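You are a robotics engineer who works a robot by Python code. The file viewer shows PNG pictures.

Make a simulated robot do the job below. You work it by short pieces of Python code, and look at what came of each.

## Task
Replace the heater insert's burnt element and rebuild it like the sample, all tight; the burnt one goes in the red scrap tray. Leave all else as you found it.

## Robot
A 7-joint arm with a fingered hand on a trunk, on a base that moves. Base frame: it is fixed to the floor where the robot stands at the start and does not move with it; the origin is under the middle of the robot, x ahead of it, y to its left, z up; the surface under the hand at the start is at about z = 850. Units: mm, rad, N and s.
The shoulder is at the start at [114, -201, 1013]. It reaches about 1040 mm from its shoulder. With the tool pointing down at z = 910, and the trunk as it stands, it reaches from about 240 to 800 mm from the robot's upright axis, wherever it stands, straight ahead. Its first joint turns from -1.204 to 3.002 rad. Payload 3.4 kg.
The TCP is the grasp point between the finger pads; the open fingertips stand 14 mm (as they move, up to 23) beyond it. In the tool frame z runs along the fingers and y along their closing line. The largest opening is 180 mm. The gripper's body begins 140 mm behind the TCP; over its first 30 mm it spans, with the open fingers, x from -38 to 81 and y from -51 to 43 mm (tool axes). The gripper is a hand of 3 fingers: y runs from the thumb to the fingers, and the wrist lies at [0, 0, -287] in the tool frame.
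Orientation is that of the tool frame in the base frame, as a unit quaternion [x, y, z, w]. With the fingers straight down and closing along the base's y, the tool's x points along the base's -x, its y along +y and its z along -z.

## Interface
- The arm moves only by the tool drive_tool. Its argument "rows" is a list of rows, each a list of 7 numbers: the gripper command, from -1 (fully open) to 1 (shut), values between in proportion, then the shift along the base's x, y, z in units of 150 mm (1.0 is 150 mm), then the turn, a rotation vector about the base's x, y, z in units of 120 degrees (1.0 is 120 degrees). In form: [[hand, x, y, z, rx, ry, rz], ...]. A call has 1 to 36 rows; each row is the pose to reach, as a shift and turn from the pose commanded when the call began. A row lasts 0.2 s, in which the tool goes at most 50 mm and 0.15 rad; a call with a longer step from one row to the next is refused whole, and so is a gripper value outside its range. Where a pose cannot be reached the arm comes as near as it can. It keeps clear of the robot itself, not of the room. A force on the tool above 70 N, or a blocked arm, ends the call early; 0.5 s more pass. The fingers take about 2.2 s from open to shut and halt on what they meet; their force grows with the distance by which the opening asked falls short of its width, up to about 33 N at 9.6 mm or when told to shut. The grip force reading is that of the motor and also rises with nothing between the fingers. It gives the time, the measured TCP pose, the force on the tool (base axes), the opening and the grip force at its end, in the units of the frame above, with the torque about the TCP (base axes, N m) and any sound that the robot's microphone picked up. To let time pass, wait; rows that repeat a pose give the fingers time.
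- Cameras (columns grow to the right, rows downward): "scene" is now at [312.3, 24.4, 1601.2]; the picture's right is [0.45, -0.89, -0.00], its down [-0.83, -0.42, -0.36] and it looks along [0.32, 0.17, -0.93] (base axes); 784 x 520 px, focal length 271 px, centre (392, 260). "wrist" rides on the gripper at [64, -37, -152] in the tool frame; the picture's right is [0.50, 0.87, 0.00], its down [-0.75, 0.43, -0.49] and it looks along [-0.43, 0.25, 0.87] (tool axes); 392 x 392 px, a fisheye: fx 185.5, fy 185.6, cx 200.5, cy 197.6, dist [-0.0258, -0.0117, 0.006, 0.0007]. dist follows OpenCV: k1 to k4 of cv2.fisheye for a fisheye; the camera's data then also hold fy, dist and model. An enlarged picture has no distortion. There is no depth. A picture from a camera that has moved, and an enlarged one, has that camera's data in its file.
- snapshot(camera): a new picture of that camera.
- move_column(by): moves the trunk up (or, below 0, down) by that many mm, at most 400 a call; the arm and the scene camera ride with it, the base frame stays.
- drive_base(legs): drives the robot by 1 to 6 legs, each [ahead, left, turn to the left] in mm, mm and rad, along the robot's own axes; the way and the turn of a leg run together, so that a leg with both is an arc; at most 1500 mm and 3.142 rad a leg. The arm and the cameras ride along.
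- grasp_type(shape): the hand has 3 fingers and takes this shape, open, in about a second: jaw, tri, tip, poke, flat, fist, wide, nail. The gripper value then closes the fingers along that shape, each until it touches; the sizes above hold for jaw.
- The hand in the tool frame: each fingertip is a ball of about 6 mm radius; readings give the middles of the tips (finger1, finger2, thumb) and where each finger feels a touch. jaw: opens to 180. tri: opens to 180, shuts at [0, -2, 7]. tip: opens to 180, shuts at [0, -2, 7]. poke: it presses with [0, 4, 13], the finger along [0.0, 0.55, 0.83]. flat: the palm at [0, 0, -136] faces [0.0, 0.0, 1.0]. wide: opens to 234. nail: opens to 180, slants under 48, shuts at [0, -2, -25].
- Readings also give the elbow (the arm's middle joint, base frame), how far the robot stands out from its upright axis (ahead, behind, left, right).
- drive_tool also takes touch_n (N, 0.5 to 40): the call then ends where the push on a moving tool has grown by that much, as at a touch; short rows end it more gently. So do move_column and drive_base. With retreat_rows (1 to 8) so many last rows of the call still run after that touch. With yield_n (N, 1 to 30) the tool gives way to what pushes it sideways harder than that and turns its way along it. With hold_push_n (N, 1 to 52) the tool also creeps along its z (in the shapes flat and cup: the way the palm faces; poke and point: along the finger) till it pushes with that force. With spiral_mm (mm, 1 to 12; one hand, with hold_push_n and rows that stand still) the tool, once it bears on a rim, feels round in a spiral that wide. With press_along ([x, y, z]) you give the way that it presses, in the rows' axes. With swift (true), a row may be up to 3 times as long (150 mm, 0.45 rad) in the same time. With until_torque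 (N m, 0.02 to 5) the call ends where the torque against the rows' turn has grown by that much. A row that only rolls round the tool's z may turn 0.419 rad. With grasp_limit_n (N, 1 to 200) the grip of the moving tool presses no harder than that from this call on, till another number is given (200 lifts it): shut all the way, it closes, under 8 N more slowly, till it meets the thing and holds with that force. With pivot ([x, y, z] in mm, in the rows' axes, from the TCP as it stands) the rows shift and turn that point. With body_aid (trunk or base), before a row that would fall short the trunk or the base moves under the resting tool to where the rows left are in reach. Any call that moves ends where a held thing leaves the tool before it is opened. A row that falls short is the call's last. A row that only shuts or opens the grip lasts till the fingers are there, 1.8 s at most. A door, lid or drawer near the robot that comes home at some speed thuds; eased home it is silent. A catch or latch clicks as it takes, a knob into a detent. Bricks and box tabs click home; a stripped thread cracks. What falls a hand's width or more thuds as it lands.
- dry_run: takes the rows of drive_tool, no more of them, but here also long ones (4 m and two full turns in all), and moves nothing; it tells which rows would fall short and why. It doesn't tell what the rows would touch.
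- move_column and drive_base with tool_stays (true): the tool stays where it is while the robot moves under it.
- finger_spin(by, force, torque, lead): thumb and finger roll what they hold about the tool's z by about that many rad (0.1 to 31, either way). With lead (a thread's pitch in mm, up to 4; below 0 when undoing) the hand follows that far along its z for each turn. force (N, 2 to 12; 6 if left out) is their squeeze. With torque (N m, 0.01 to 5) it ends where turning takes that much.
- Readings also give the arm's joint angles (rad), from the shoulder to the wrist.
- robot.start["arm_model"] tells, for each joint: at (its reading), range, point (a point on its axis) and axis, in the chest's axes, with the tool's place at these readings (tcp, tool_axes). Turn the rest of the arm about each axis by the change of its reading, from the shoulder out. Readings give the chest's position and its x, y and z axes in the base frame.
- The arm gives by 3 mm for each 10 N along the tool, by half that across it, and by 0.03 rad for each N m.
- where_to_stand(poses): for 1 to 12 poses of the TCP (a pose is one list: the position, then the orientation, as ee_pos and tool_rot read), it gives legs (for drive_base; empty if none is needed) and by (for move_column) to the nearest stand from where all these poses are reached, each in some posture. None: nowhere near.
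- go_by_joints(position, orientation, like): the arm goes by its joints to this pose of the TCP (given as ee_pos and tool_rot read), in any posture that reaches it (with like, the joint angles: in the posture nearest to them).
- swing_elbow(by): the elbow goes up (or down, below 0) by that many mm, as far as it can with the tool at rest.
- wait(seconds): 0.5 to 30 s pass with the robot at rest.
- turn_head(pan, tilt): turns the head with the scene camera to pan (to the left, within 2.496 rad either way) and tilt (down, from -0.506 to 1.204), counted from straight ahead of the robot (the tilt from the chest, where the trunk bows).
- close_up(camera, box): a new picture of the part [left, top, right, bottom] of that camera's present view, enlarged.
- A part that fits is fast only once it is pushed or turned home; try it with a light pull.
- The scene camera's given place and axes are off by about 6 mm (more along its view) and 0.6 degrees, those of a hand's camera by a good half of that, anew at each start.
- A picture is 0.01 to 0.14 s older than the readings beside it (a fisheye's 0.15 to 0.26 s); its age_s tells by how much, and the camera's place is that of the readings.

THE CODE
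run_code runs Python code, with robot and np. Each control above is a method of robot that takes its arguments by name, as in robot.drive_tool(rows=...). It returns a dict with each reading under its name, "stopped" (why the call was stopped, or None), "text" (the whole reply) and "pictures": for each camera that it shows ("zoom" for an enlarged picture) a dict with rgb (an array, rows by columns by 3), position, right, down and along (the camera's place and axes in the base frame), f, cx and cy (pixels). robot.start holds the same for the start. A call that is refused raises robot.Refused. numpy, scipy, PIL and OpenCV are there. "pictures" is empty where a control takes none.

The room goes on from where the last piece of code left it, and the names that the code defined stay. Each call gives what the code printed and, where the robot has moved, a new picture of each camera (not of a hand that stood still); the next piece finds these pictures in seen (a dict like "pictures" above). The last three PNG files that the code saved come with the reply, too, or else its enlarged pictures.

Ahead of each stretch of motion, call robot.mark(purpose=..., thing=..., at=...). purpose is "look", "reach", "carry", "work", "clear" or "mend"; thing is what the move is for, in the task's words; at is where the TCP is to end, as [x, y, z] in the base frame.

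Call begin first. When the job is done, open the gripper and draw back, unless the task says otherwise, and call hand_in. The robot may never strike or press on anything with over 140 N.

Request:
begin()

```text
The code runs in /workdir/runs/start0.
t: 0.0
ee_pos: [586.7, 147.1, 1091.2]
tool_rot: [-0.001, 1.0, 0.0, 0.001]
force: [0.3, 0.0, 0.0]
wrist_torque: [-0.01, 0.0, 0.04]
width: 180.1
gripper_force: 0.1
shape: jaw
fingertips: [[83.3, 47.8, 7.0], [-83.2, 48.2, 6.8], [0.0, -96.3, 6.6]]
joint angles: [2.433, -0.056, -1.246, 1.175, 1.997, -2.011, -0.154]
elbow: [436.5, -148.8, 1218.3]
trunk travel left (down, up): [-125.0, 417.0]
robot x, y, heading: [1.0, 1.7, 0.003]
stands out: [679.0, 256.0, 238.0, 264.0]
chest position: [100.6, -0.7, 1018.4]
chest axes: [[0.9467, 0.0004, -0.3222], [0.0, 1.0, 0.0012], [0.3222, -0.0011, 0.9467]]
head pan, tilt: [0.471, 1.201]
at 0 s; pictures: scene, wrist
```

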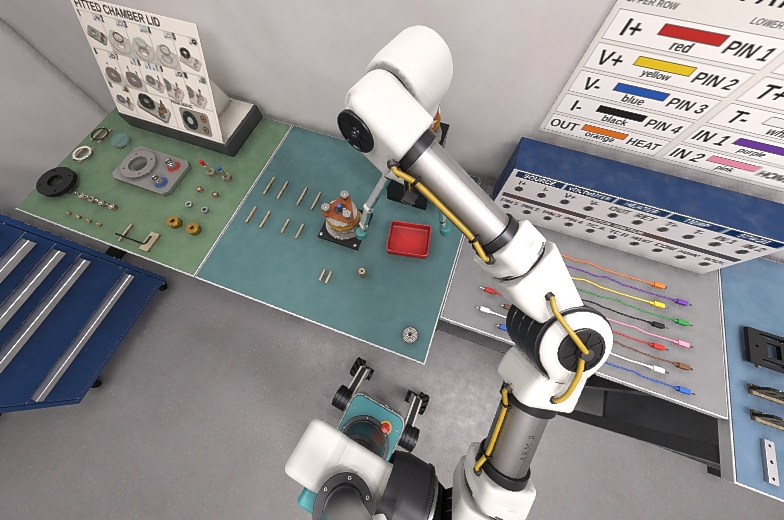

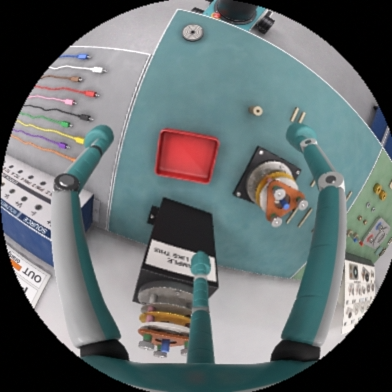

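```python
from PIL import Image
import pprint
print(robot.start.keys())
for c,p in robot.start['pictures'].items():
    print(c,{k:v for k,v in p.items() if k!='rgb'})
pprint.pprint(robot.start['arm_model'])
def save(p,name): Image.fromarray(p['rgb']).save(name)
r=robot.close_up(camera='scene',box=[290,170,400,260]); save(r['pictures']['zoom'],'a.png'); print(r['text']); print(r['pictures']['zoom']['rgb'].shape)
r=robot.close_up(camera='wrist',box=[225,135,325,235]); save(r['pictures']['zoom'],'b.png')
r=robot.close_up(camera='wrist',box=[105,235,235,365]); save(r['pictures']['zoom'],'c.png')
```

```text
dict_keys(['stopped', 'text', 't', 'ee_pos', 'tool_rot', 'force', 'wrist_torque', 'width', 'gripper_force', 'shape', 'fingertips', 'joint angles', 'elbow', 'trunk travel left (down, up)', 'robot x, y, heading', 'stands out', 'chest position', 'chest axes', 'head pan, tilt', 'pictures', 'arm_model'])
scene {'position': array([ 312.3,   24.4, 1601.2]), 'right': array([ 0.4533, -0.8914, -0.0034]), 'down': array([-0.8327, -0.422 , -0.3586]), 'along': array([ 0.3182,  0.1654, -0.9335]), 'f': 270.8, 'cx': 392.0, 'cy': 260.0, 'age_s': 0.023}
wrist {'position': array([ 521.2,  109.6, 1242.6]), 'right': array([-5.001e-01,  8.660e-01,  5.000e-04]), 'down': array([0.755 , 0.4358, 0.4901]), 'along': array([ 0.4242,  0.2454, -0.8717]), 'f': 185.5, 'cx': 200.5, 'cy': 197.6, 'fy': 185.6, 'dist': array([-0.0258, -0.0117,  0.006 ,  0.0007]), 'model': 'fisheye', 'age_s': 0.173}
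{'at': [2.43281, -0.05672, -1.24599, 1.17461, 1.99631, -2.00975, -0.15394],
 'axis': [[-0.0004, -1.0, 0.0011],
          [0.7625, -0.001, -0.6469],
          [0.6459, 0.0573, 0.7613],
          [-0.7111, -0.3177, 0.6273],
          [-0.0069, 0.8953, 0.4455],
          [0.9339, -0.1535, 0.3229],
          [0.3265, -0.0019, -0.9452]],
 'point': [[14.6, -124.8, -0.5],
           [14.6, -199.8, -0.4],
           [89.2, -193.1, 87.5],
           [254.2, -147.3, 297.8],
           [276.0, -55.6, 369.0],
           [336.3, 150.5, 498.0],
           [354.3, 150.4, 446.0]],
 'range': [[-1.15192, 2.96706],
           [-0.40143, 2.56563],
           [-2.56563, 2.56563],
           [0.03491, 2.51327],
           [-2.86234, 2.86234],
           [-2.00713, 2.00713],
           [-3.00197, 3.00197]],
 'slides': [False, False, False, False, False, False, False],
 'tcp': [430.1, 149.9, 226.5],
 'tool_axes': [[-0.9452, 0.0001, -0.3265],
               [0.0007, 1.0, -0.0017],
               [0.3265, -0.0019, -0.9452]]}
5.78 times; it has an f, cx and cy of its own
(520, 784, 3)
at 0 s; pictures: a.png, b.png, c.png
```

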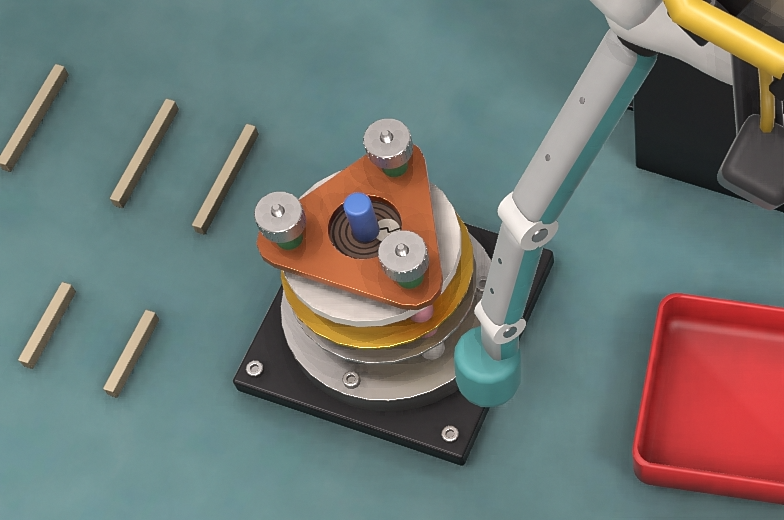

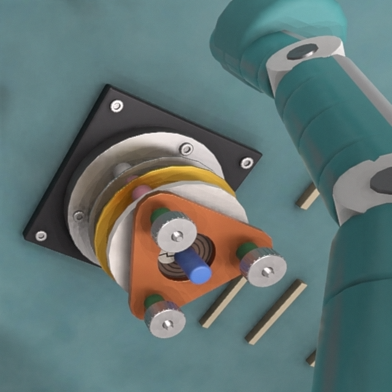

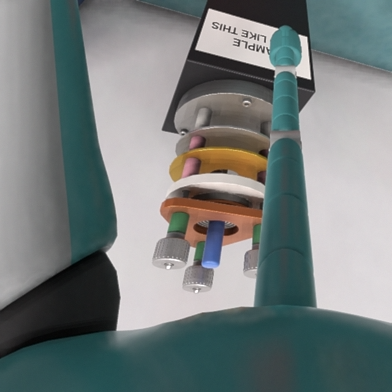

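```python
r=robot.close_up(camera='scene',box=[230,150,470,360]); save(r['pictures']['zoom'],'a.png')
r=robot.close_up(camera='scene',box=[305,245,435,350]); save(r['pictures']['zoom'],'b.png')
r=robot.close_up(camera='wrist',box=[140,265,210,365]); save(r['pictures']['zoom'],'c.png')
```

```text
at 0 s; pictures: a.png, b.png, c.png
```

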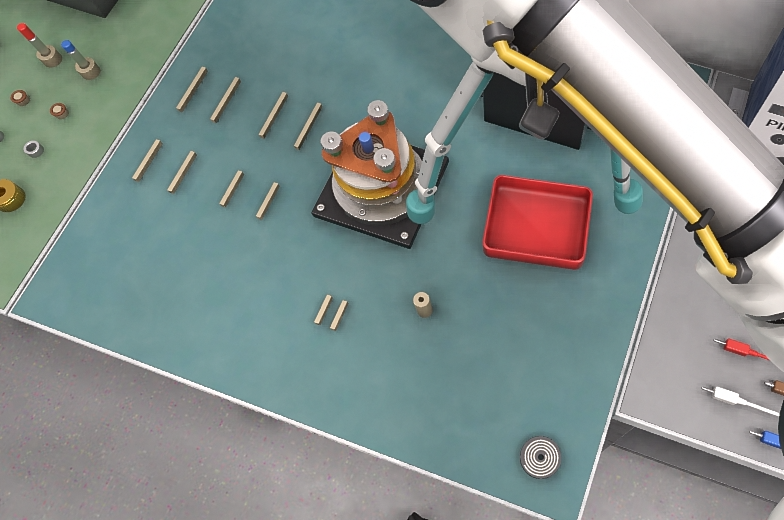

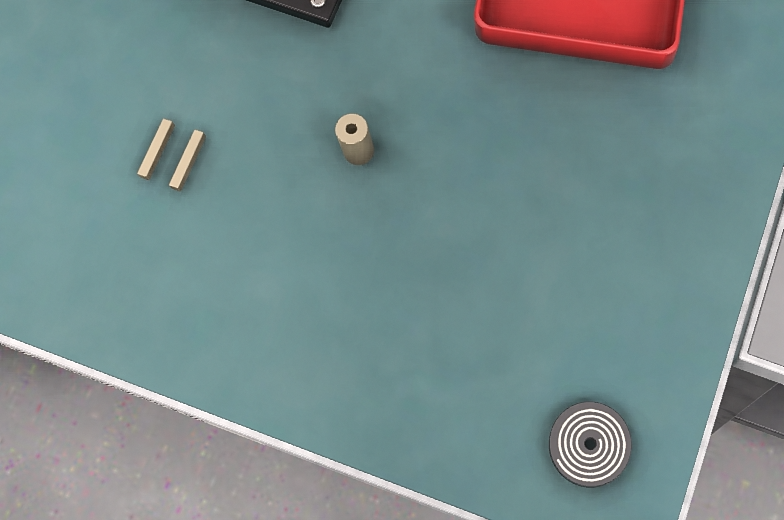

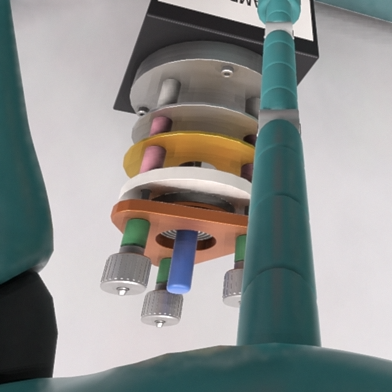

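```python
import cv2
from scipy.spatial.transform import Rotation as R
def ray(p,u,v):
    if p.get('model')=='fisheye':
        K=np.array([[p['f'],0,p['cx']],[0,p['fy'],p['cy']],[0,0,1.]])
        x,y=cv2.fisheye.undistortPoints(np.array([[[u,v]]],float),K,np.array(p['dist'],float))[0,0]
    else:
        x=(u-p['cx'])/p['f']; y=(v-p['cy'])/p.get('fy',p['f'])
    d=p['right']*x+p['down']*y+p['along']
    return np.array(p['position'],float),d/np.linalg.norm(d)
def onz(p,u,v,z):
    o,d=ray(p,u,v); return o+d*(z-o[2])/d[2]
def proj(p,X):
    X=np.atleast_2d(np.array(X,float))-p['position']
    c=np.stack([X@p['right'],X@p['down'],X@p['along']],1)
    if p.get('model')=='fisheye':
        r=np.hypot(c[:,0],c[:,1]); th=np.arctan2(r,c[:,2]); k=p['dist']
        td=th*(1+k[0]*th**2+k[1]*th**4+k[2]*th**6+k[3]*th**8)
        return np.stack([p['cx']+p['f']*td*c[:,0]/r,p['cy']+p['fy']*td*c[:,1]/r],1)
    return np.stack([p['cx']+p['f']*c[:,0]/c[:,2],p['cy']+p.get('fy',p['f'])*c[:,1]/c[:,2]],1)
def tri(obs):
    A=np.zeros((3,3));b=np.zeros(3)
    for p,u,v in obs:
        o,d=ray(p,u,v);M=np.eye(3)-np.outer(d,d);A+=M;b+=M@o
    X=np.linalg.solve(A,b)
    res=[np.linalg.norm(np.cross(X-ray(p,u,v)[0],ray(p,u,v)[1])) for p,u,v in obs]
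    return X.round(1),np.round(res,1)
def zoom(cam,box,name=None,scale=1):
    p=robot.close_up(camera=cam,box=[float(b) for b in box])['pictures']['zoom']
    if name:
        im=Image.fromarray(p['rgb'])
        if scale!=1: im=im.resize((int(im.width*scale),int(im.height*scale)),Image.BICUBIC)
        im.save(name)
    return p
np.set_printoptions(suppress=True,precision=2,linewidth=150)
S0=zoom('scene',[290,170,400,260])
W0=zoom('wrist',[225,135,325,235])
print({k:v for k,v in S0.items() if k!='rgb'});print({k:v for k,v in W0.items() if k!='rgb'})
for n,a,b in [('nutL',(277,210),(268,270)),('nutFar',(387,135),(168,324)),('nutNear',(402,249),(177,237)),('pin',(356,201),(201,275)),('screwL',(254,368),(247,163)),('screwN',(450,433),(117,105)),('scrmid',(351,379),(186,149))]:
    print(n,tri([(S0,*a),(W0,*b)]))
S=robot.start['pictures']['scene']; W=robot.start['pictures']['wrist']
print('new',tri([(S,410,335),(W,192.5,32.5)]))
print('holder',tri([(S,361.5,270.7),(W,258,111)]))
Z1=zoom('scene',[310,180,380,250],'a.png',1.5)
Z2=zoom('wrist',[245,150,310,230],'b.png',2.5)
Z3=zoom('wrist',[140,275,205,360],'c.png',2.5)
```

```text
{'position': array([ 312.3,   24.4, 1601.2]), 'right': array([ 0.45, -0.89, -0.  ]), 'down': array([-0.83, -0.42, -0.36]), 'along': array([ 0.32,  0.17, -0.93]), 'f': 1564.9, 'cx': 663.6, 'cy': 520.0, 'age_s': 0.023}
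{'position': array([ 521.2,  109.6, 1242.6]), 'right': array([-0.5 ,  0.87,  0.  ]), 'down': array([0.76, 0.44, 0.49]), 'along': array([ 0.42,  0.25, -0.87]), 'f': 541.6, 'cx': -72.4, 'cy': 245.4, 'age_s': 0.173}
nutL (array([567.4, 349.3, 996.8]), array([5.6, 5.6]))
nutFar (array([622.2, 325.7, 998.3]), array([5.9, 5.9]))
nutNear (array([ 574. ,  287.2, 1003.2]), array([4.3, 4.3]))
pin (array([588.1, 321.1, 995.5]), array([5.4, 5.4]))
screwL (array([528.7, 364.5, 899. ]), array([4.2, 4.2]))
screwN (array([539.8, 256.4, 911.7]), array([2.5, 2.5]))
scrmid (array([540.5, 311.5, 915.5]), array([3.6, 3.6]))
new (array([394.5,  17.8, 876.1]), array([1., 1.]))
holder (array([479.1, 200.5, 926. ]), array([1.4, 1.4]))
at 0 s; pictures: a.png, b.png, c.png
```

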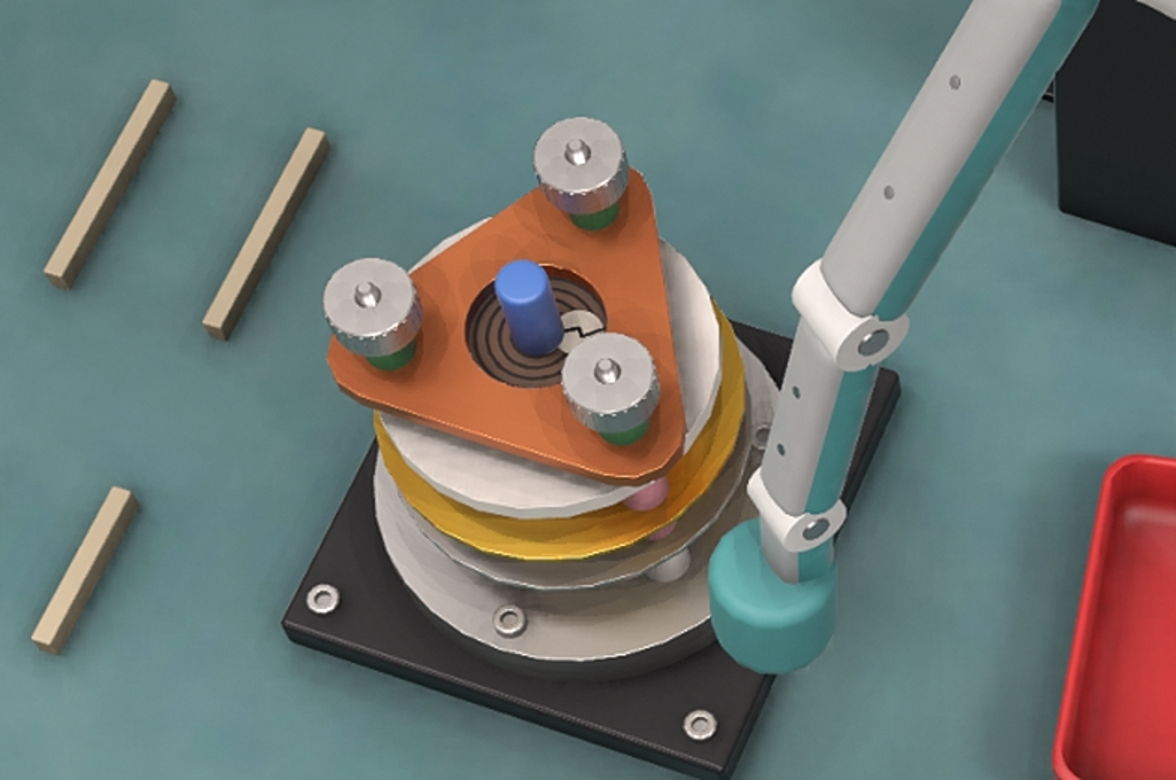

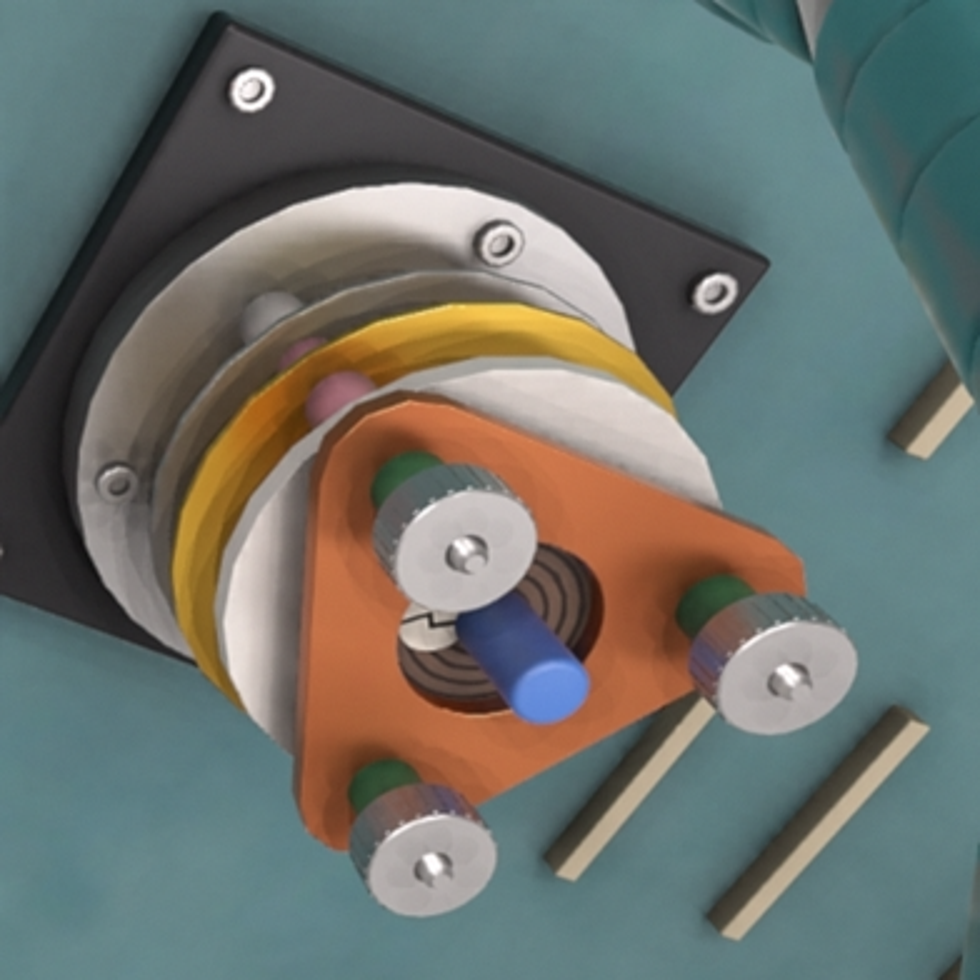

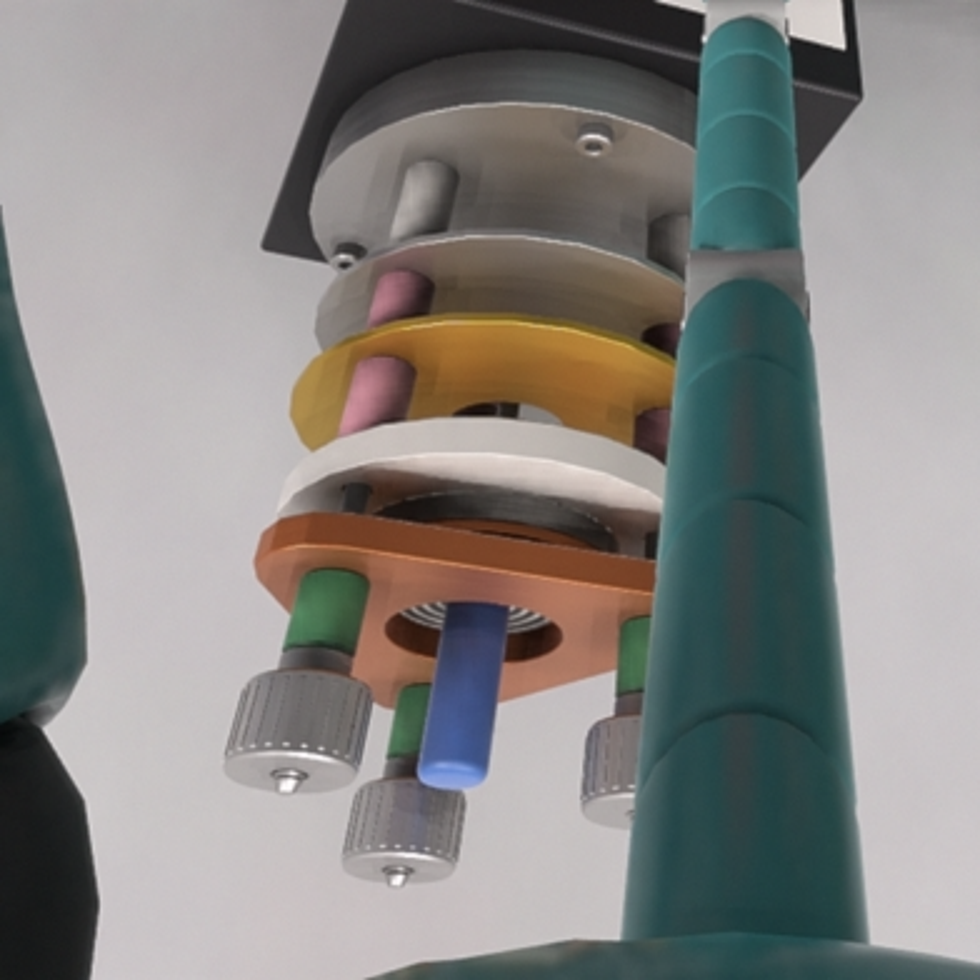

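```python
from PIL import ImageDraw
st=robot.start
def Rt(r): return R.from_quat(r['tool_rot']).as_matrix()
def tipsW(r): return np.array(r['fingertips'])@Rt(r).T+np.array(r['ee_pos'])
T=tipsW(st); print(T)
print(proj(W,T)); print(proj(S,T))
ims=[]
for i,uv in enumerate(proj(W,T)):
    p=zoom('wrist',[uv[0]-33,uv[1]-33,uv[0]+33,uv[1]+33])
    im=Image.fromarray(p['rgb']); d=ImageDraw.Draw(im)
    q=proj(p,T[i])[0]; rr=6*p['f']/((T[i]-p['position'])@p['along'])
    d.ellipse([q[0]-rr,q[1]-rr,q[0]+rr,q[1]+rr],outline='red'); ims.append(np.array(im))
    print({k:v for k,v in p.items() if k!='rgb'})
Image.fromarray(np.hstack(ims)).save('a.png')
p=zoom('scene',[340,170,470,257]); im=Image.fromarray(p['rgb']); d=ImageDraw.Draw(im)
for i in range(3):
    q=proj(p,T[i])[0]; rr=6*p['f']/((T[i]-p['position'])@p['along'])
    d.ellipse([q[0]-rr,q[1]-rr,q[0]+rr,q[1]+rr],outline='red')
im.save('b.png')
p=zoom('scene',[380,60,510,147],'c.png')
```

```text
[[ 503.32  194.73 1084.03]
 [ 669.82  195.47 1084.57]
 [ 586.91   50.8  1084.6 ]]
[[289.24 139.43]
 [200.47 255.82]
 [110.38 140.12]]
[[361.93 238.46]
 [396.91 179.92]
 [440.45 234.26]]
{'position': array([ 521.2,  109.6, 1242.6]), 'right': array([-0.5 ,  0.87,  0.  ]), 'down': array([0.76, 0.44, 0.49]), 'along': array([ 0.42,  0.25, -0.87]), 'f': 680.2, 'cx': -212.6, 'cy': 470.2, 'age_s': 0.173}
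{'position': array([ 521.2,  109.6, 1242.6]), 'right': array([-0.5 ,  0.87,  0.  ]), 'down': array([0.76, 0.44, 0.49]), 'along': array([ 0.42,  0.25, -0.87]), 'f': 955.8, 'cx': 195.8, 'cy': -130.8, 'age_s': 0.173}
{'position': array([ 521.2,  109.6, 1242.6]), 'right': array([-0.5 ,  0.87,  0.  ]), 'down': array([0.76, 0.44, 0.49]), 'along': array([ 0.42,  0.25, -0.87]), 'f': 674.7, 'cx': 608.4, 'cy': 465.7, 'age_s': 0.173}
at 0 s; pictures: a.png, b.png, c.png
```

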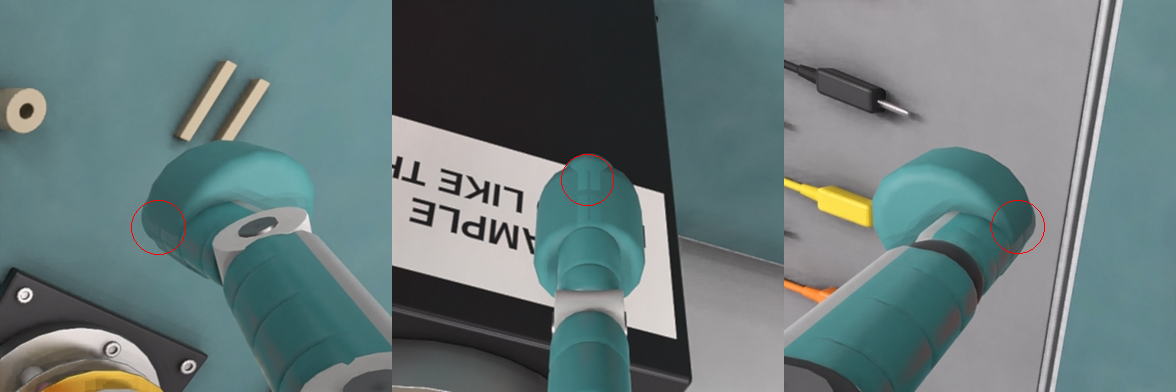

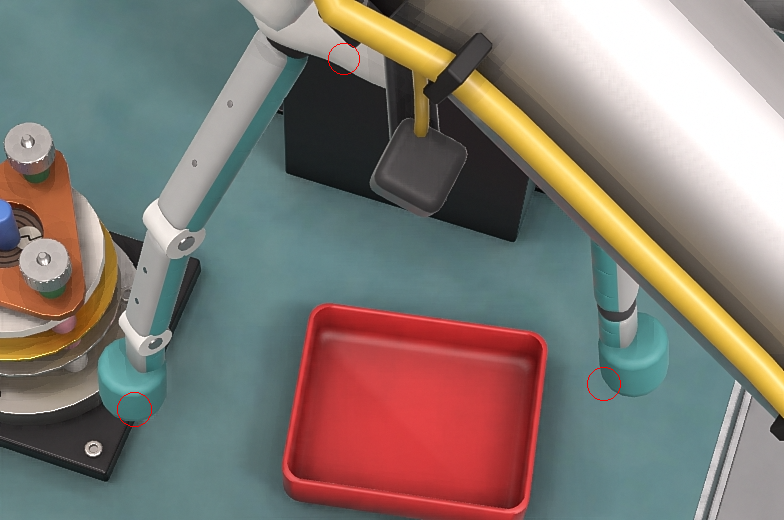

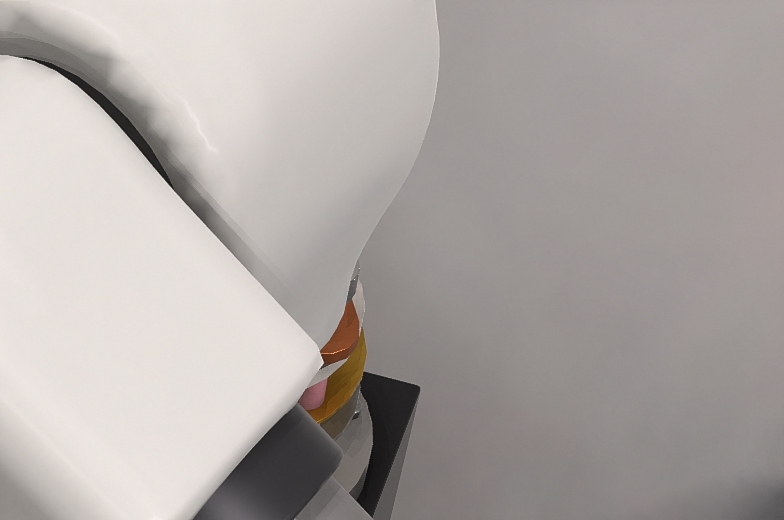

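```python
VIEWS={}
def tiles(name,r,pts,cam='wrist',half=33):
    P=seen[cam] if False else robot.snapshot(camera=cam)['pictures'][cam]
    out=[]
    for uv in pts:
        uv=np.array(uv,float)
        if len(uv)==3: uv=proj(P,uv)[0]
        if cam=='wrist': box=[uv[0]-half,uv[1]-half,uv[0]+half,uv[1]+half]; mx=(392,392)
        else: box=[uv[0]-65,uv[1]-43,uv[0]+65,uv[1]+43]; mx=(784,520)
        dx=max(0,-box[0])-max(0,box[2]-mx[0]); dy=max(0,-box[1])-max(0,box[3]-mx[1])
        box=[box[0]+dx,box[1]+dy,box[2]+dx,box[3]+dy]
        out.append(zoom(cam,box))
    VIEWS[name]=dict(r=r,P=P,tiles=out)
    return out
def show(ps,name,scale=2,grid=True,cols=2,draw=None):
    ims=[]
    for p in ps:
        im=Image.fromarray(p['rgb']); im=im.resize((int(im.width*scale),int(im.height*scale)),Image.BICUBIC); d=ImageDraw.Draw(im)
        if grid:
            for x in range(0,p['rgb'].shape[1],50):
                d.line([(x+.5)*scale,0,(x+.5)*scale,8],fill='yellow'); d.text(((x+.5)*scale+2,8),str(x),fill='yellow')
            for y in range(50,p['rgb'].shape[0],50):
                d.line([0,(y+.5)*scale,8,(y+.5)*scale],fill='yellow'); d.text((10,(y+.5)*scale-5),str(y),fill='yellow')
        if draw: draw(p,d,scale)
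        ims.append(np.array(im))
    while len(ims)%cols and len(ims)>cols: ims.append(ims[0]*0)
    rows=[np.hstack(ims[i:i+cols]) for i in range(0,len(ims),cols)]
    Image.fromarray(np.vstack(rows)).save(name)
t0=tiles('w0',st,[(283,197),(262,168),(275,112),(193,35),(168,300),(168,335)])
show(t0[:2],'a.png'); show(t0[2:4],'b.png'); show(t0[4:],'c.png')
s0=tiles('s0',st,[(345,215),(385,305),(290,215)],cam='scene')
```

```text
at 0 s; pictures: a.png, b.png, c.png
```

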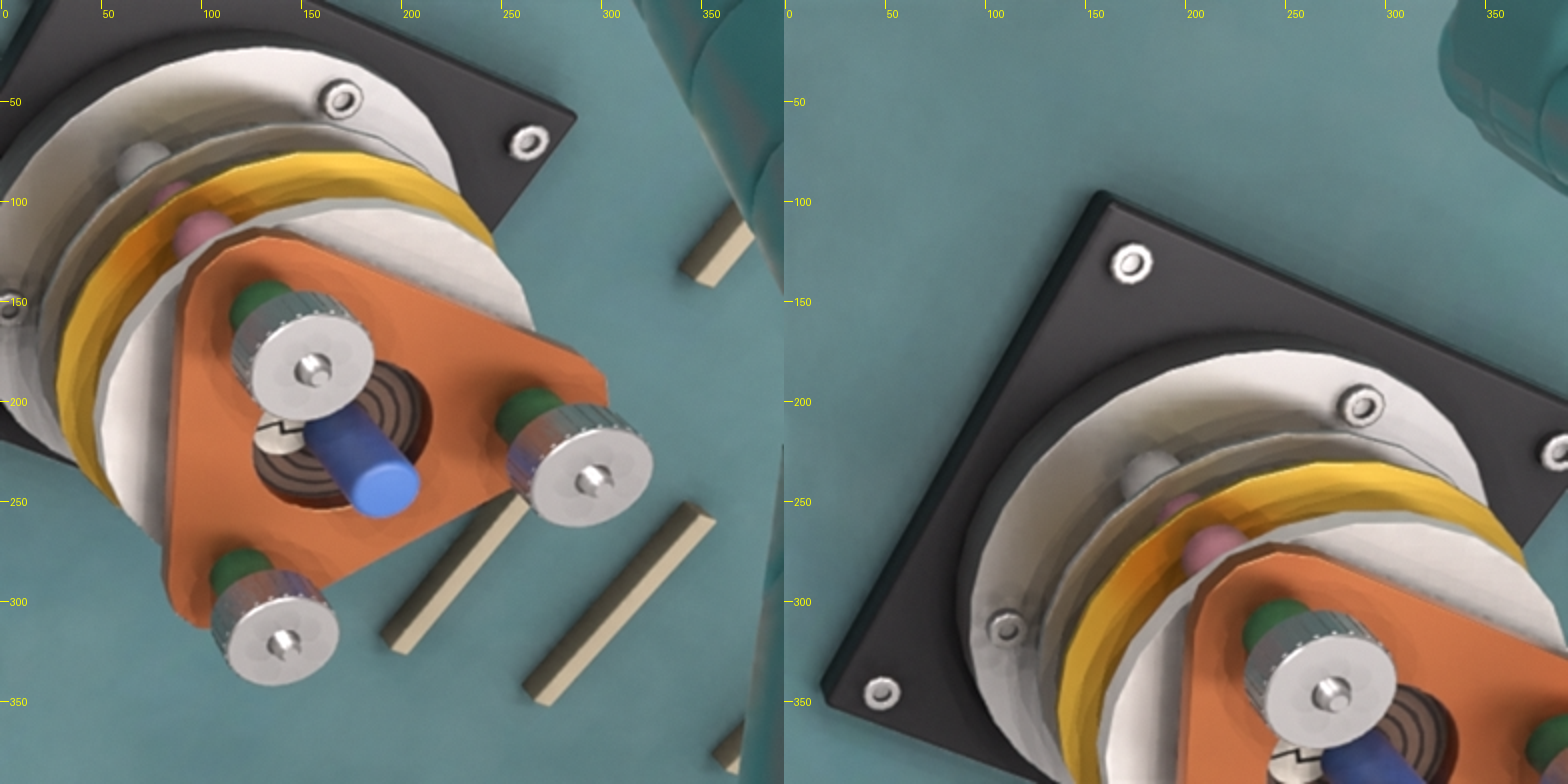

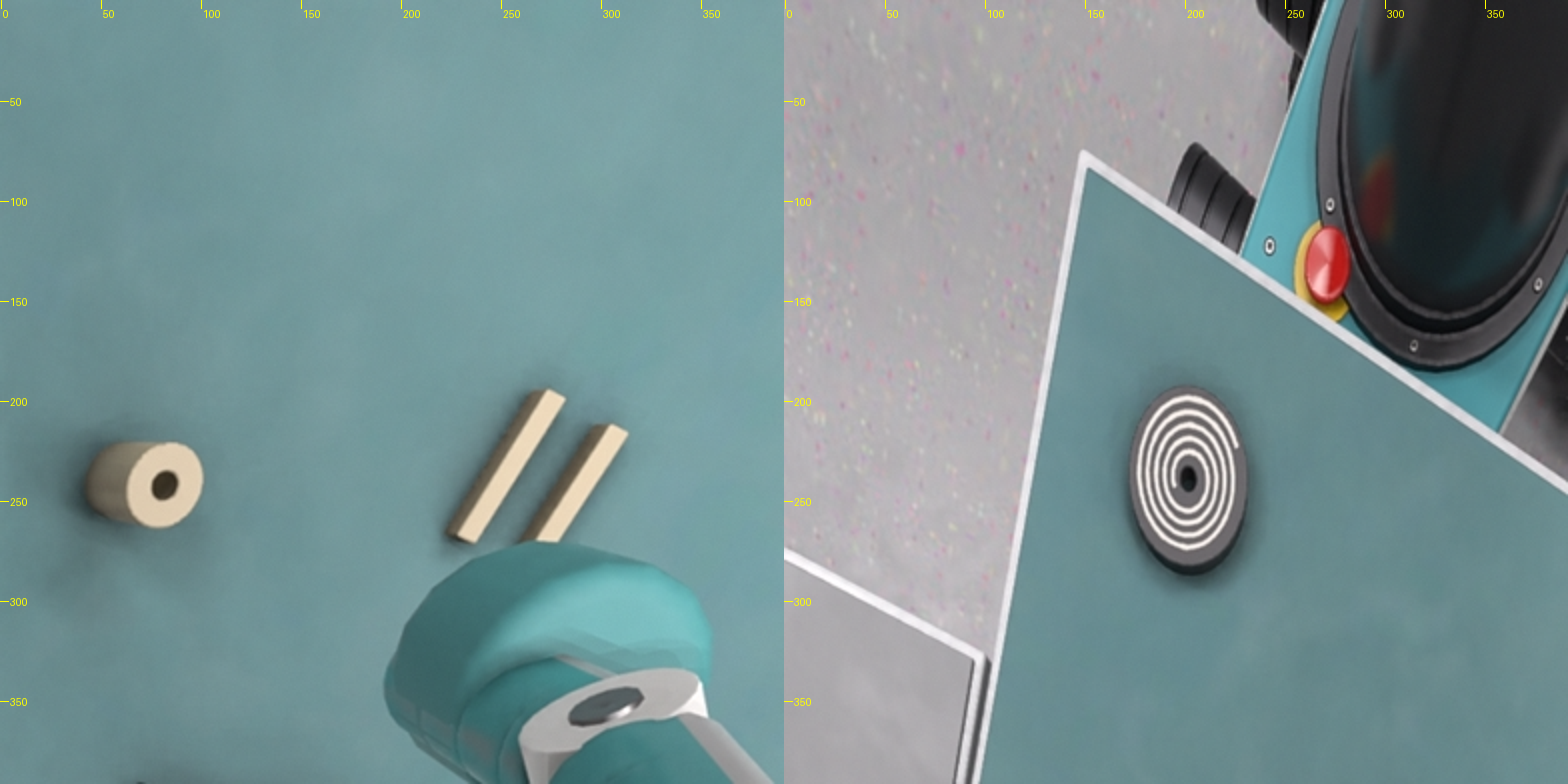

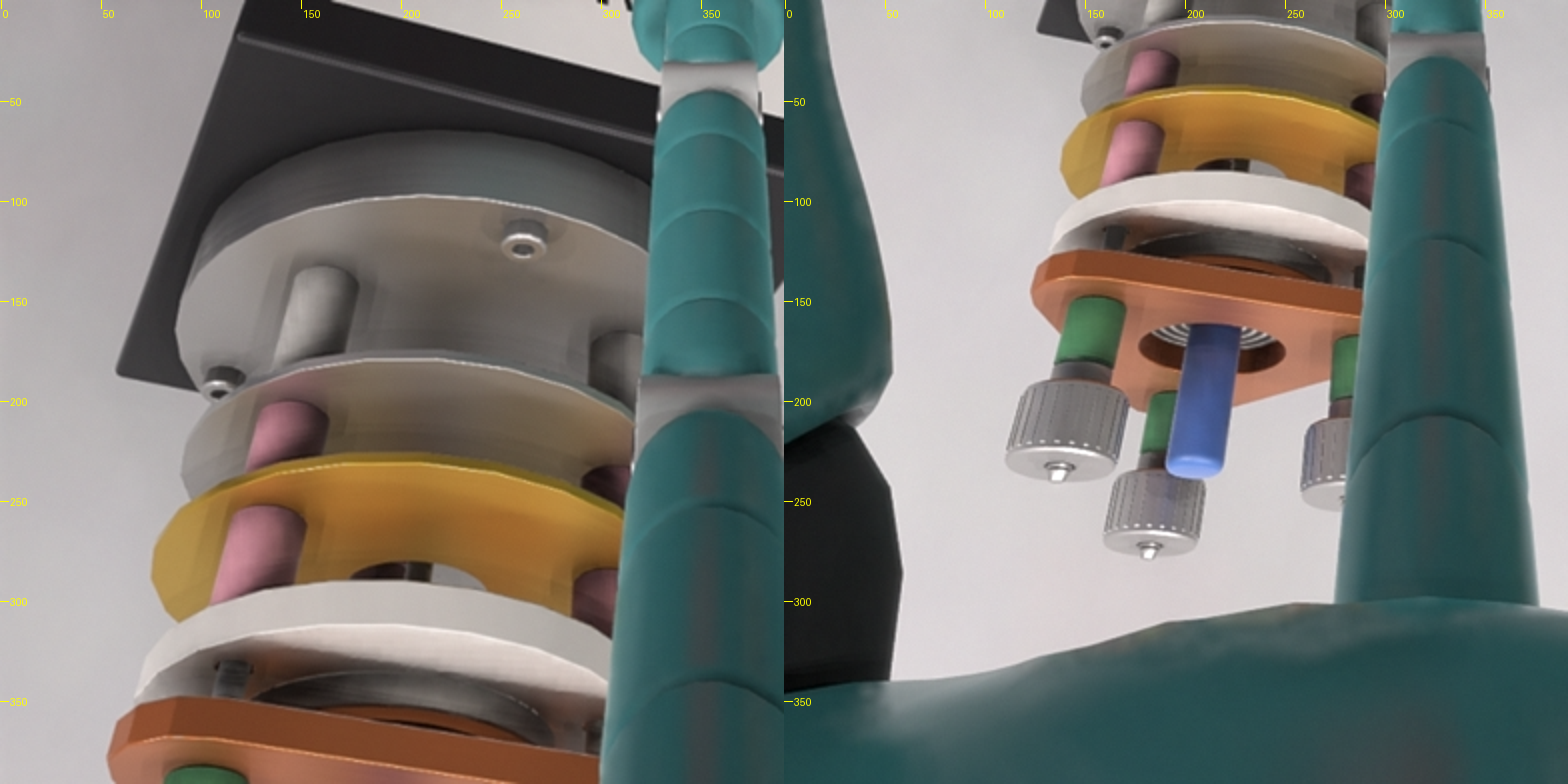

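```python
p=zoom('scene',[340,170,470,257])
for uv in [(287,172),(517,240),(320,306),(546,335),(286,470),(524,505)]: print(uv,onz(p,*uv,850))
t=t0[5]
for n,uv,px in [('nutA',(138,229),57),('nutB',(183,269),49),('pin',(205,232),28)]:
    o,d=ray(t,*uv); dist=20*t['f']/px/(d@t['along']); print(n,o+d*dist, t['f'])
t=t0[4]
print([ (onz(t,119,18,z)) for z in (950,1000,1050)], [ (onz(t,59,186,z)) for z in (950,1000,1050)])
def quat(yaw): # fingers down; yaw = turn about base z from the start orientation
    return (R.from_euler('z',yaw)*R.from_quat([0,1,0,0])).as_quat()
for yaw in [0,-0.5,0.5,1.0,-1.0]:
    poses=[list(P)+list(quat(yaw)) for P in [(590,330,1050),(590,330,940),(400,20,860),(480,210,900),(560,130,900),(600,450,870),(520,430,870)]]
    print(yaw,robot.where_to_stand(poses=[[float(x) for x in q] for q in poses])['text'])
```

```text
(287, 172) [751.86 267.48 850.  ]
(517, 240) [769.46 138.16 850.  ]
(320, 306) [686.21 214.06 850.  ]
(546, 335) [724.18 101.04 850.  ]
(286, 470) [594.66 186.91 850.  ]
(524, 505) [631.57  71.83 850.  ]
nutA [ 758.54  170.6  1193.33] 452.0
nutB [ 800.43  203.58 1193.3 ] 452.0
pin [ 982.04  276.15 1143.37] 452.0
[array([924.59, 164.8 , 950.  ]), array([ 855.66,  155.37, 1000.  ]), array([ 786.72,  145.93, 1050.  ])] [array([1142.43,  194.44,  950.  ]), array([1036.27,  179.94, 1000.  ]), array([ 930.12,  165.44, 1050.  ])]
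0 legs: [[75.0, 225.0, 0.0]]
by: 0.0
-0.5 legs: [[75.0, 225.0, 0.0]]
by: 0.0
0.5 legs: [[75.0, 225.0, 0.0]]
by: 0.0
1.0 legs: [[75.0, 225.0, 0.0]]
by: 0.0
-1.0 legs: [[75.0, 225.0, 0.0]]
by: 0.0
at 0 s; pictures: scene, wrist, 029_zoom.png
```

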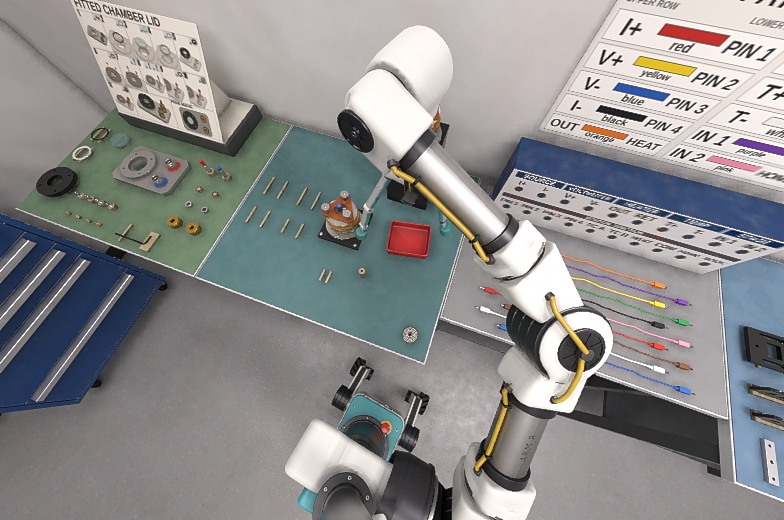

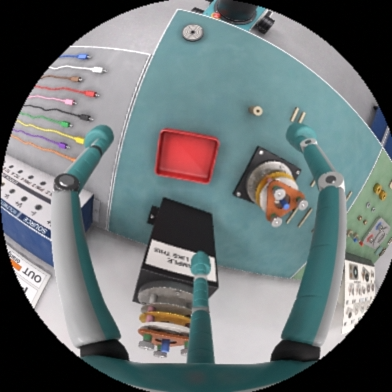

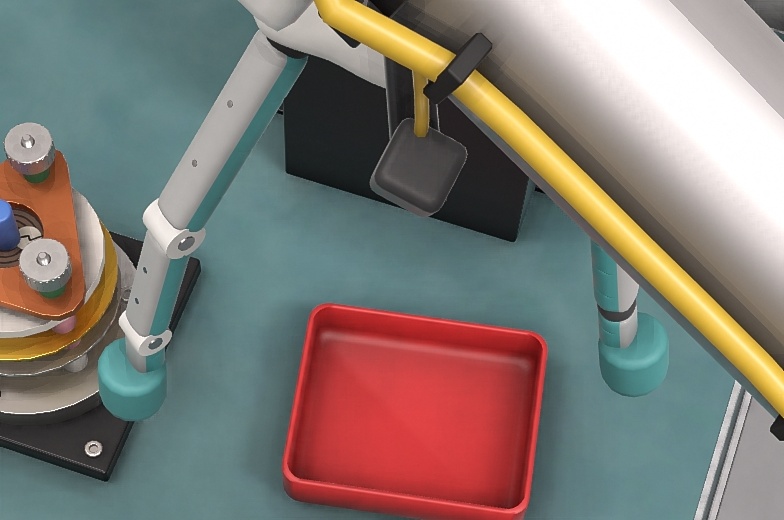

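```python
p=zoom('scene',[230,150,470,360])
for n,uv in [('r1a',(192,88)),('r1b',(225,99)),('r2a',(273,114)),('r2b',(308,125)),('r3a',(147,160)),('r3b',(182,172)),('r4a',(231,188)),('r4b',(267,200)),('r5a',(322,309)),('r5b',(339,314)),('new',(541,457)),('edgeL',(10,315)),('edgeR',(480,500))]: print(n,onz(p,*uv,855))
def rows_to(cur,pos,q,g=-1,n=None):
    p0=np.array(cur['ee_pos']);R0=R.from_quat(cur['tool_rot'])
    dp=np.array(pos)-p0; rv=(R.from_quat(q)*R0.inv()).as_rotvec()
    n=n or int(max(np.linalg.norm(dp)/45,np.linalg.norm(rv)/0.14))+1
    return [[g,*(dp*(i+1)/n/150),*(rv*(i+1)/n/(2*np.pi/3))] for i in range(n)]
for P in [(600,340,1060),(630,360,1030),(600,340,930),(400,20,860),(490,215,930),(660,130,900),(600,500,870),(520,440,870),(460,280,860)]:
  for yaw in [0,0.6,-0.6]:
    r=robot.dry_run(rows=[[float(x) for x in w] for w in rows_to(st,P,quat(yaw))])
    print(P,yaw,r['text'][:300].replace('\n',' | '))
```

```text
r1a [618.24 638.16 855.  ]
r1b [623.72 588.6  855.  ]
r2a [632.85 518.63 855.  ]
r2b [639.31 468.42 855.  ]
r3a [502.24 623.63 855.  ]
r3b [508.26 573.2  855.  ]
r4a [517.46 504.5  855.  ]
r4b [523.82 454.69 855.  ]
r5a [433.89 317.2  855.  ]
r5b [437.67 296.24 855.  ]
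new [398.62  16.77 855.  ]
edgeL [262.89 638.16 855.  ]
edgeR [329.85  55.14 855.  ]
(600, 340, 1060) 0 would fall short: row 3, 4, 5 (row 3: joint 2 at its end (1 is at the shoulder); short by 14.0 mm and 0.0 rad; no clear posture reaches the last pose from here; it does with the base 71.0 mm ahead and 71.0 to the left and the trunk moved by 150.0; it does with the tool turned by [0.524, 0.0, 0.0] ra
(600, 340, 1060) 0.6 would fall short: row 3, 4, 5 (row 3: joint 2 at its end (1 is at the shoulder); short by 15.0 mm and 0.035 rad; no clear posture reaches the last pose from here; it does with the base 71.0 mm ahead and 71.0 to the left and the trunk moved by 150.0; it does with the tool turned by [0.506, -0.105, 0.
(600, 340, 1060) -0.6 would fall short: row 3, 4, 5 (row 3: joint 2 at its end (1 is at the shoulder); short by 14.0 mm and 0.035 rad; no clear posture reaches the last pose from here; it does with the base 71.0 mm ahead and 71.0 to the left and the trunk moved by 150.0; it does with the tool turned by [0.436, -0.297, 0.
(630, 360, 1030) 0 would fall short: row 3, 4, 5, 6 (row 3: joint 2 at its end (1 is at the shoulder); short by 9.0 mm and 0.0 rad; no clear posture reaches the last pose from here; it does with the base 141.0 mm ahead and 141.0 to the left; it does with the tool turned by [0.367, -0.367, 0.0] rad about the base axes;
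(630, 360, 1030) 0.6 would fall short: row 3, 4, 5, 6 (row 3: joint 2 at its end (1 is at the shoulder); short by 9.0 mm and 0.017 rad; no clear posture reaches the last pose from here; it does with the base 141.0 mm ahead and 141.0 to the left; it does with the tool turned by [0.506, -0.105, 0.0] rad about the base axe
(630, 360, 1030) -0.6 would fall short: row 3, 4, 5, 6 (row 3: joint 2 at its end (1 is at the shoulder); short by 9.0 mm and 0.017 rad; no clear posture reaches the last pose from here; it does with the base 141.0 mm ahead and 141.0 to the left; it does with the tool turned by [0.436, -0.297, 0.0] rad about the base axe
(600, 340, 930) 0 would fall short: row 5, 6 (row 5: joint 2 at its end (1 is at the shoulder); short by 21.0 mm and 0.0 rad; no clear posture reaches the last pose from here; it does with the base 71.0 mm ahead and 71.0 to the left; it does with the tool turned by [0.262, 0.0, 0.0] rad about the base axes; with body
(600, 340, 930) 0.6 would fall short: row 5, 6 (row 5: joint 2 at its end (1 is at the shoulder); short by 21.0 mm and 0.052 rad; no clear posture reaches the last pose from here; it does with the base 71.0 mm ahead and 71.0 to the left; it does with the tool turned by [0.262, -0.052, 0.0] rad about the base axes; with
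(600, 340, 930) -0.6 would fall short: row 5, 6 (row 5: joint 2 at its end (1 is at the shoulder); short by 21.0 mm and 0.052 rad; no clear posture reaches the last pose from here; it does with the base 71.0 mm ahead and 71.0 to the left; it does with the tool turned by [0.209, -0.14, 0.0] rad about the base axes; with 
(400, 20, 860) 0 every row is in reach | fingertips at the last pose, as now bent (base frame): [[315.0, 69.0, 854.0], [481.0, 69.0, 854.0], [398.0, -75.0, 854.0]]
(400, 20, 860) 0.6 every row is in reach | fingertips at the last pose, as now bent (base frame): [[303.0, 14.0, 854.0], [440.0, 108.0, 854.0], [452.0, -58.0, 854.0]]
(400, 20, 860) -0.6 every row is in reach | fingertips at the last pose, as now bent (base frame): [[357.0, 108.0, 854.0], [494.0, 14.0, 854.0], [344.0, -58.0, 854.0]]
(490, 215, 930) 0 every row is in reach | fingertips at the last pose, as now bent (base frame): [[405.0, 264.0, 924.0], [571.0, 264.0, 924.0], [488.0, 120.0, 924.0]]
(490, 215, 930) 0.6 every row is in reach | fingertips at the last pose, as now bent (base frame): [[393.0, 209.0, 924.0], [530.0, 303.0, 924.0], [542.0, 137.0, 924.0]]
(490, 215, 930) -0.6 every row is in reach | fingertips at the last pose, as now bent (base frame): [[447.0, 303.0, 924.0], [584.0, 209.0, 924.0], [434.0, 137.0, 924.0]]
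(660, 130, 900) 0 every row is in reach | fingertips at the last pose, as now bent (base frame): [[575.0, 179.0, 894.0], [741.0, 179.0, 894.0], [658.0, 35.0, 894.0]]
(660, 130, 900) 0.6 every row is in reach | fingertips at the last pose, as now bent (base frame): [[563.0, 124.0, 894.0], [700.0, 218.0, 894.0], [712.0, 52.0, 894.0]]
(660, 130, 900) -0.6 every row is in reach | fingertips at the last pose, as now bent (base frame): [[617.0, 218.0, 894.0], [754.0, 124.0, 894.0], [604.0, 52.0, 894.0]]
(600, 500, 870) 0 would fall short: row 4, 5, 6, 7, 8, 9, 10 (row 4: joint 2 at its end (1 is at the shoulder); short by 8.0 mm and 0.0 rad; no clear posture reaches the last pose from here; it does with the base 212.0 mm ahead and 212.0 to the left; with body_aid the robot looks for a place from which the rows are i
(600, 500, 870) 0.6 would fall short: row 4, 5, 6, 7, 8, 9, 10 (row 4: joint 2 at its end (1 is at the shoulder); short by 8.0 mm and 0.017 rad; no clear posture reaches the last pose from here; it does with the base 212.0 mm ahead and 212.0 to the left; with body_aid the robot looks for a place from which the rows are
(600, 500, 870) -0.6 would fall short: row 4, 5, 6, 7, 8, 9, 10 (row 4: joint 2 at its end (1 is at the shoulder); short by 8.0 mm and 0.017 rad; no clear posture reaches the last pose from here; it does with the base 212.0 mm ahead and 212.0 to the left; with body_aid the robot looks for a place from which the rows are
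(520, 440, 870) 0 would fall short: row 6, 7, 8, 9 (row 6: joint 2 at its end (1 is at the shoulder); short by 31.0 mm and 0.0 rad; no clear posture reaches the last pose from here; it does with the base 141.0 mm ahead and 141.0 to the left; it does with the tool turned by [0.524, 0.0, 0.0] rad about the base axes; w
(520, 440, 870) 0.6 would fall short: row 6, 7, 8, 9 (row 6: joint 2 at its end (1 is at the shoulder); short by 31.0 mm and 0.052 rad; no clear posture reaches the last pose from here; it does with the base 141.0 mm ahead and 141.0 to the left; it does with the tool turned by [0.506, -0.105, 0.0] rad about the base ax
(520, 440, 870) -0.6 would fall short: row 6, 7, 8, 9 (row 6: joint 2 at its end (1 is at the shoulder); short by 31.0 mm and 0.052 rad; no clear posture reaches the last pose from here; it does with the base 141.0 mm ahead and 141.0 to the left; it does with the tool turned by [0.506, 0.087, 0.0] rad about the base axe
(460, 280, 860) 0 every row is in reach | fingertips at the last pose, as now bent (base frame): [[375.0, 329.0, 854.0], [541.0, 329.0, 854.0], [458.0, 185.0, 854.0]]
(460, 280, 860) 0.6 every row is in reach | fingertips at the last pose, as now bent (base frame): [[363.0, 274.0, 854.0], [500.0, 368.0, 854.0], [512.0, 202.0, 854.0]]
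(460, 280, 860) -0.6 every row is in reach | fingertips at the last pose, as now bent (base frame): [[417.0, 368.0, 854.0], [554.0, 274.0, 854.0], [404.0, 202.0, 854.0]]
at 0 s; pictures: scene, wrist, 036_zoom.png
```

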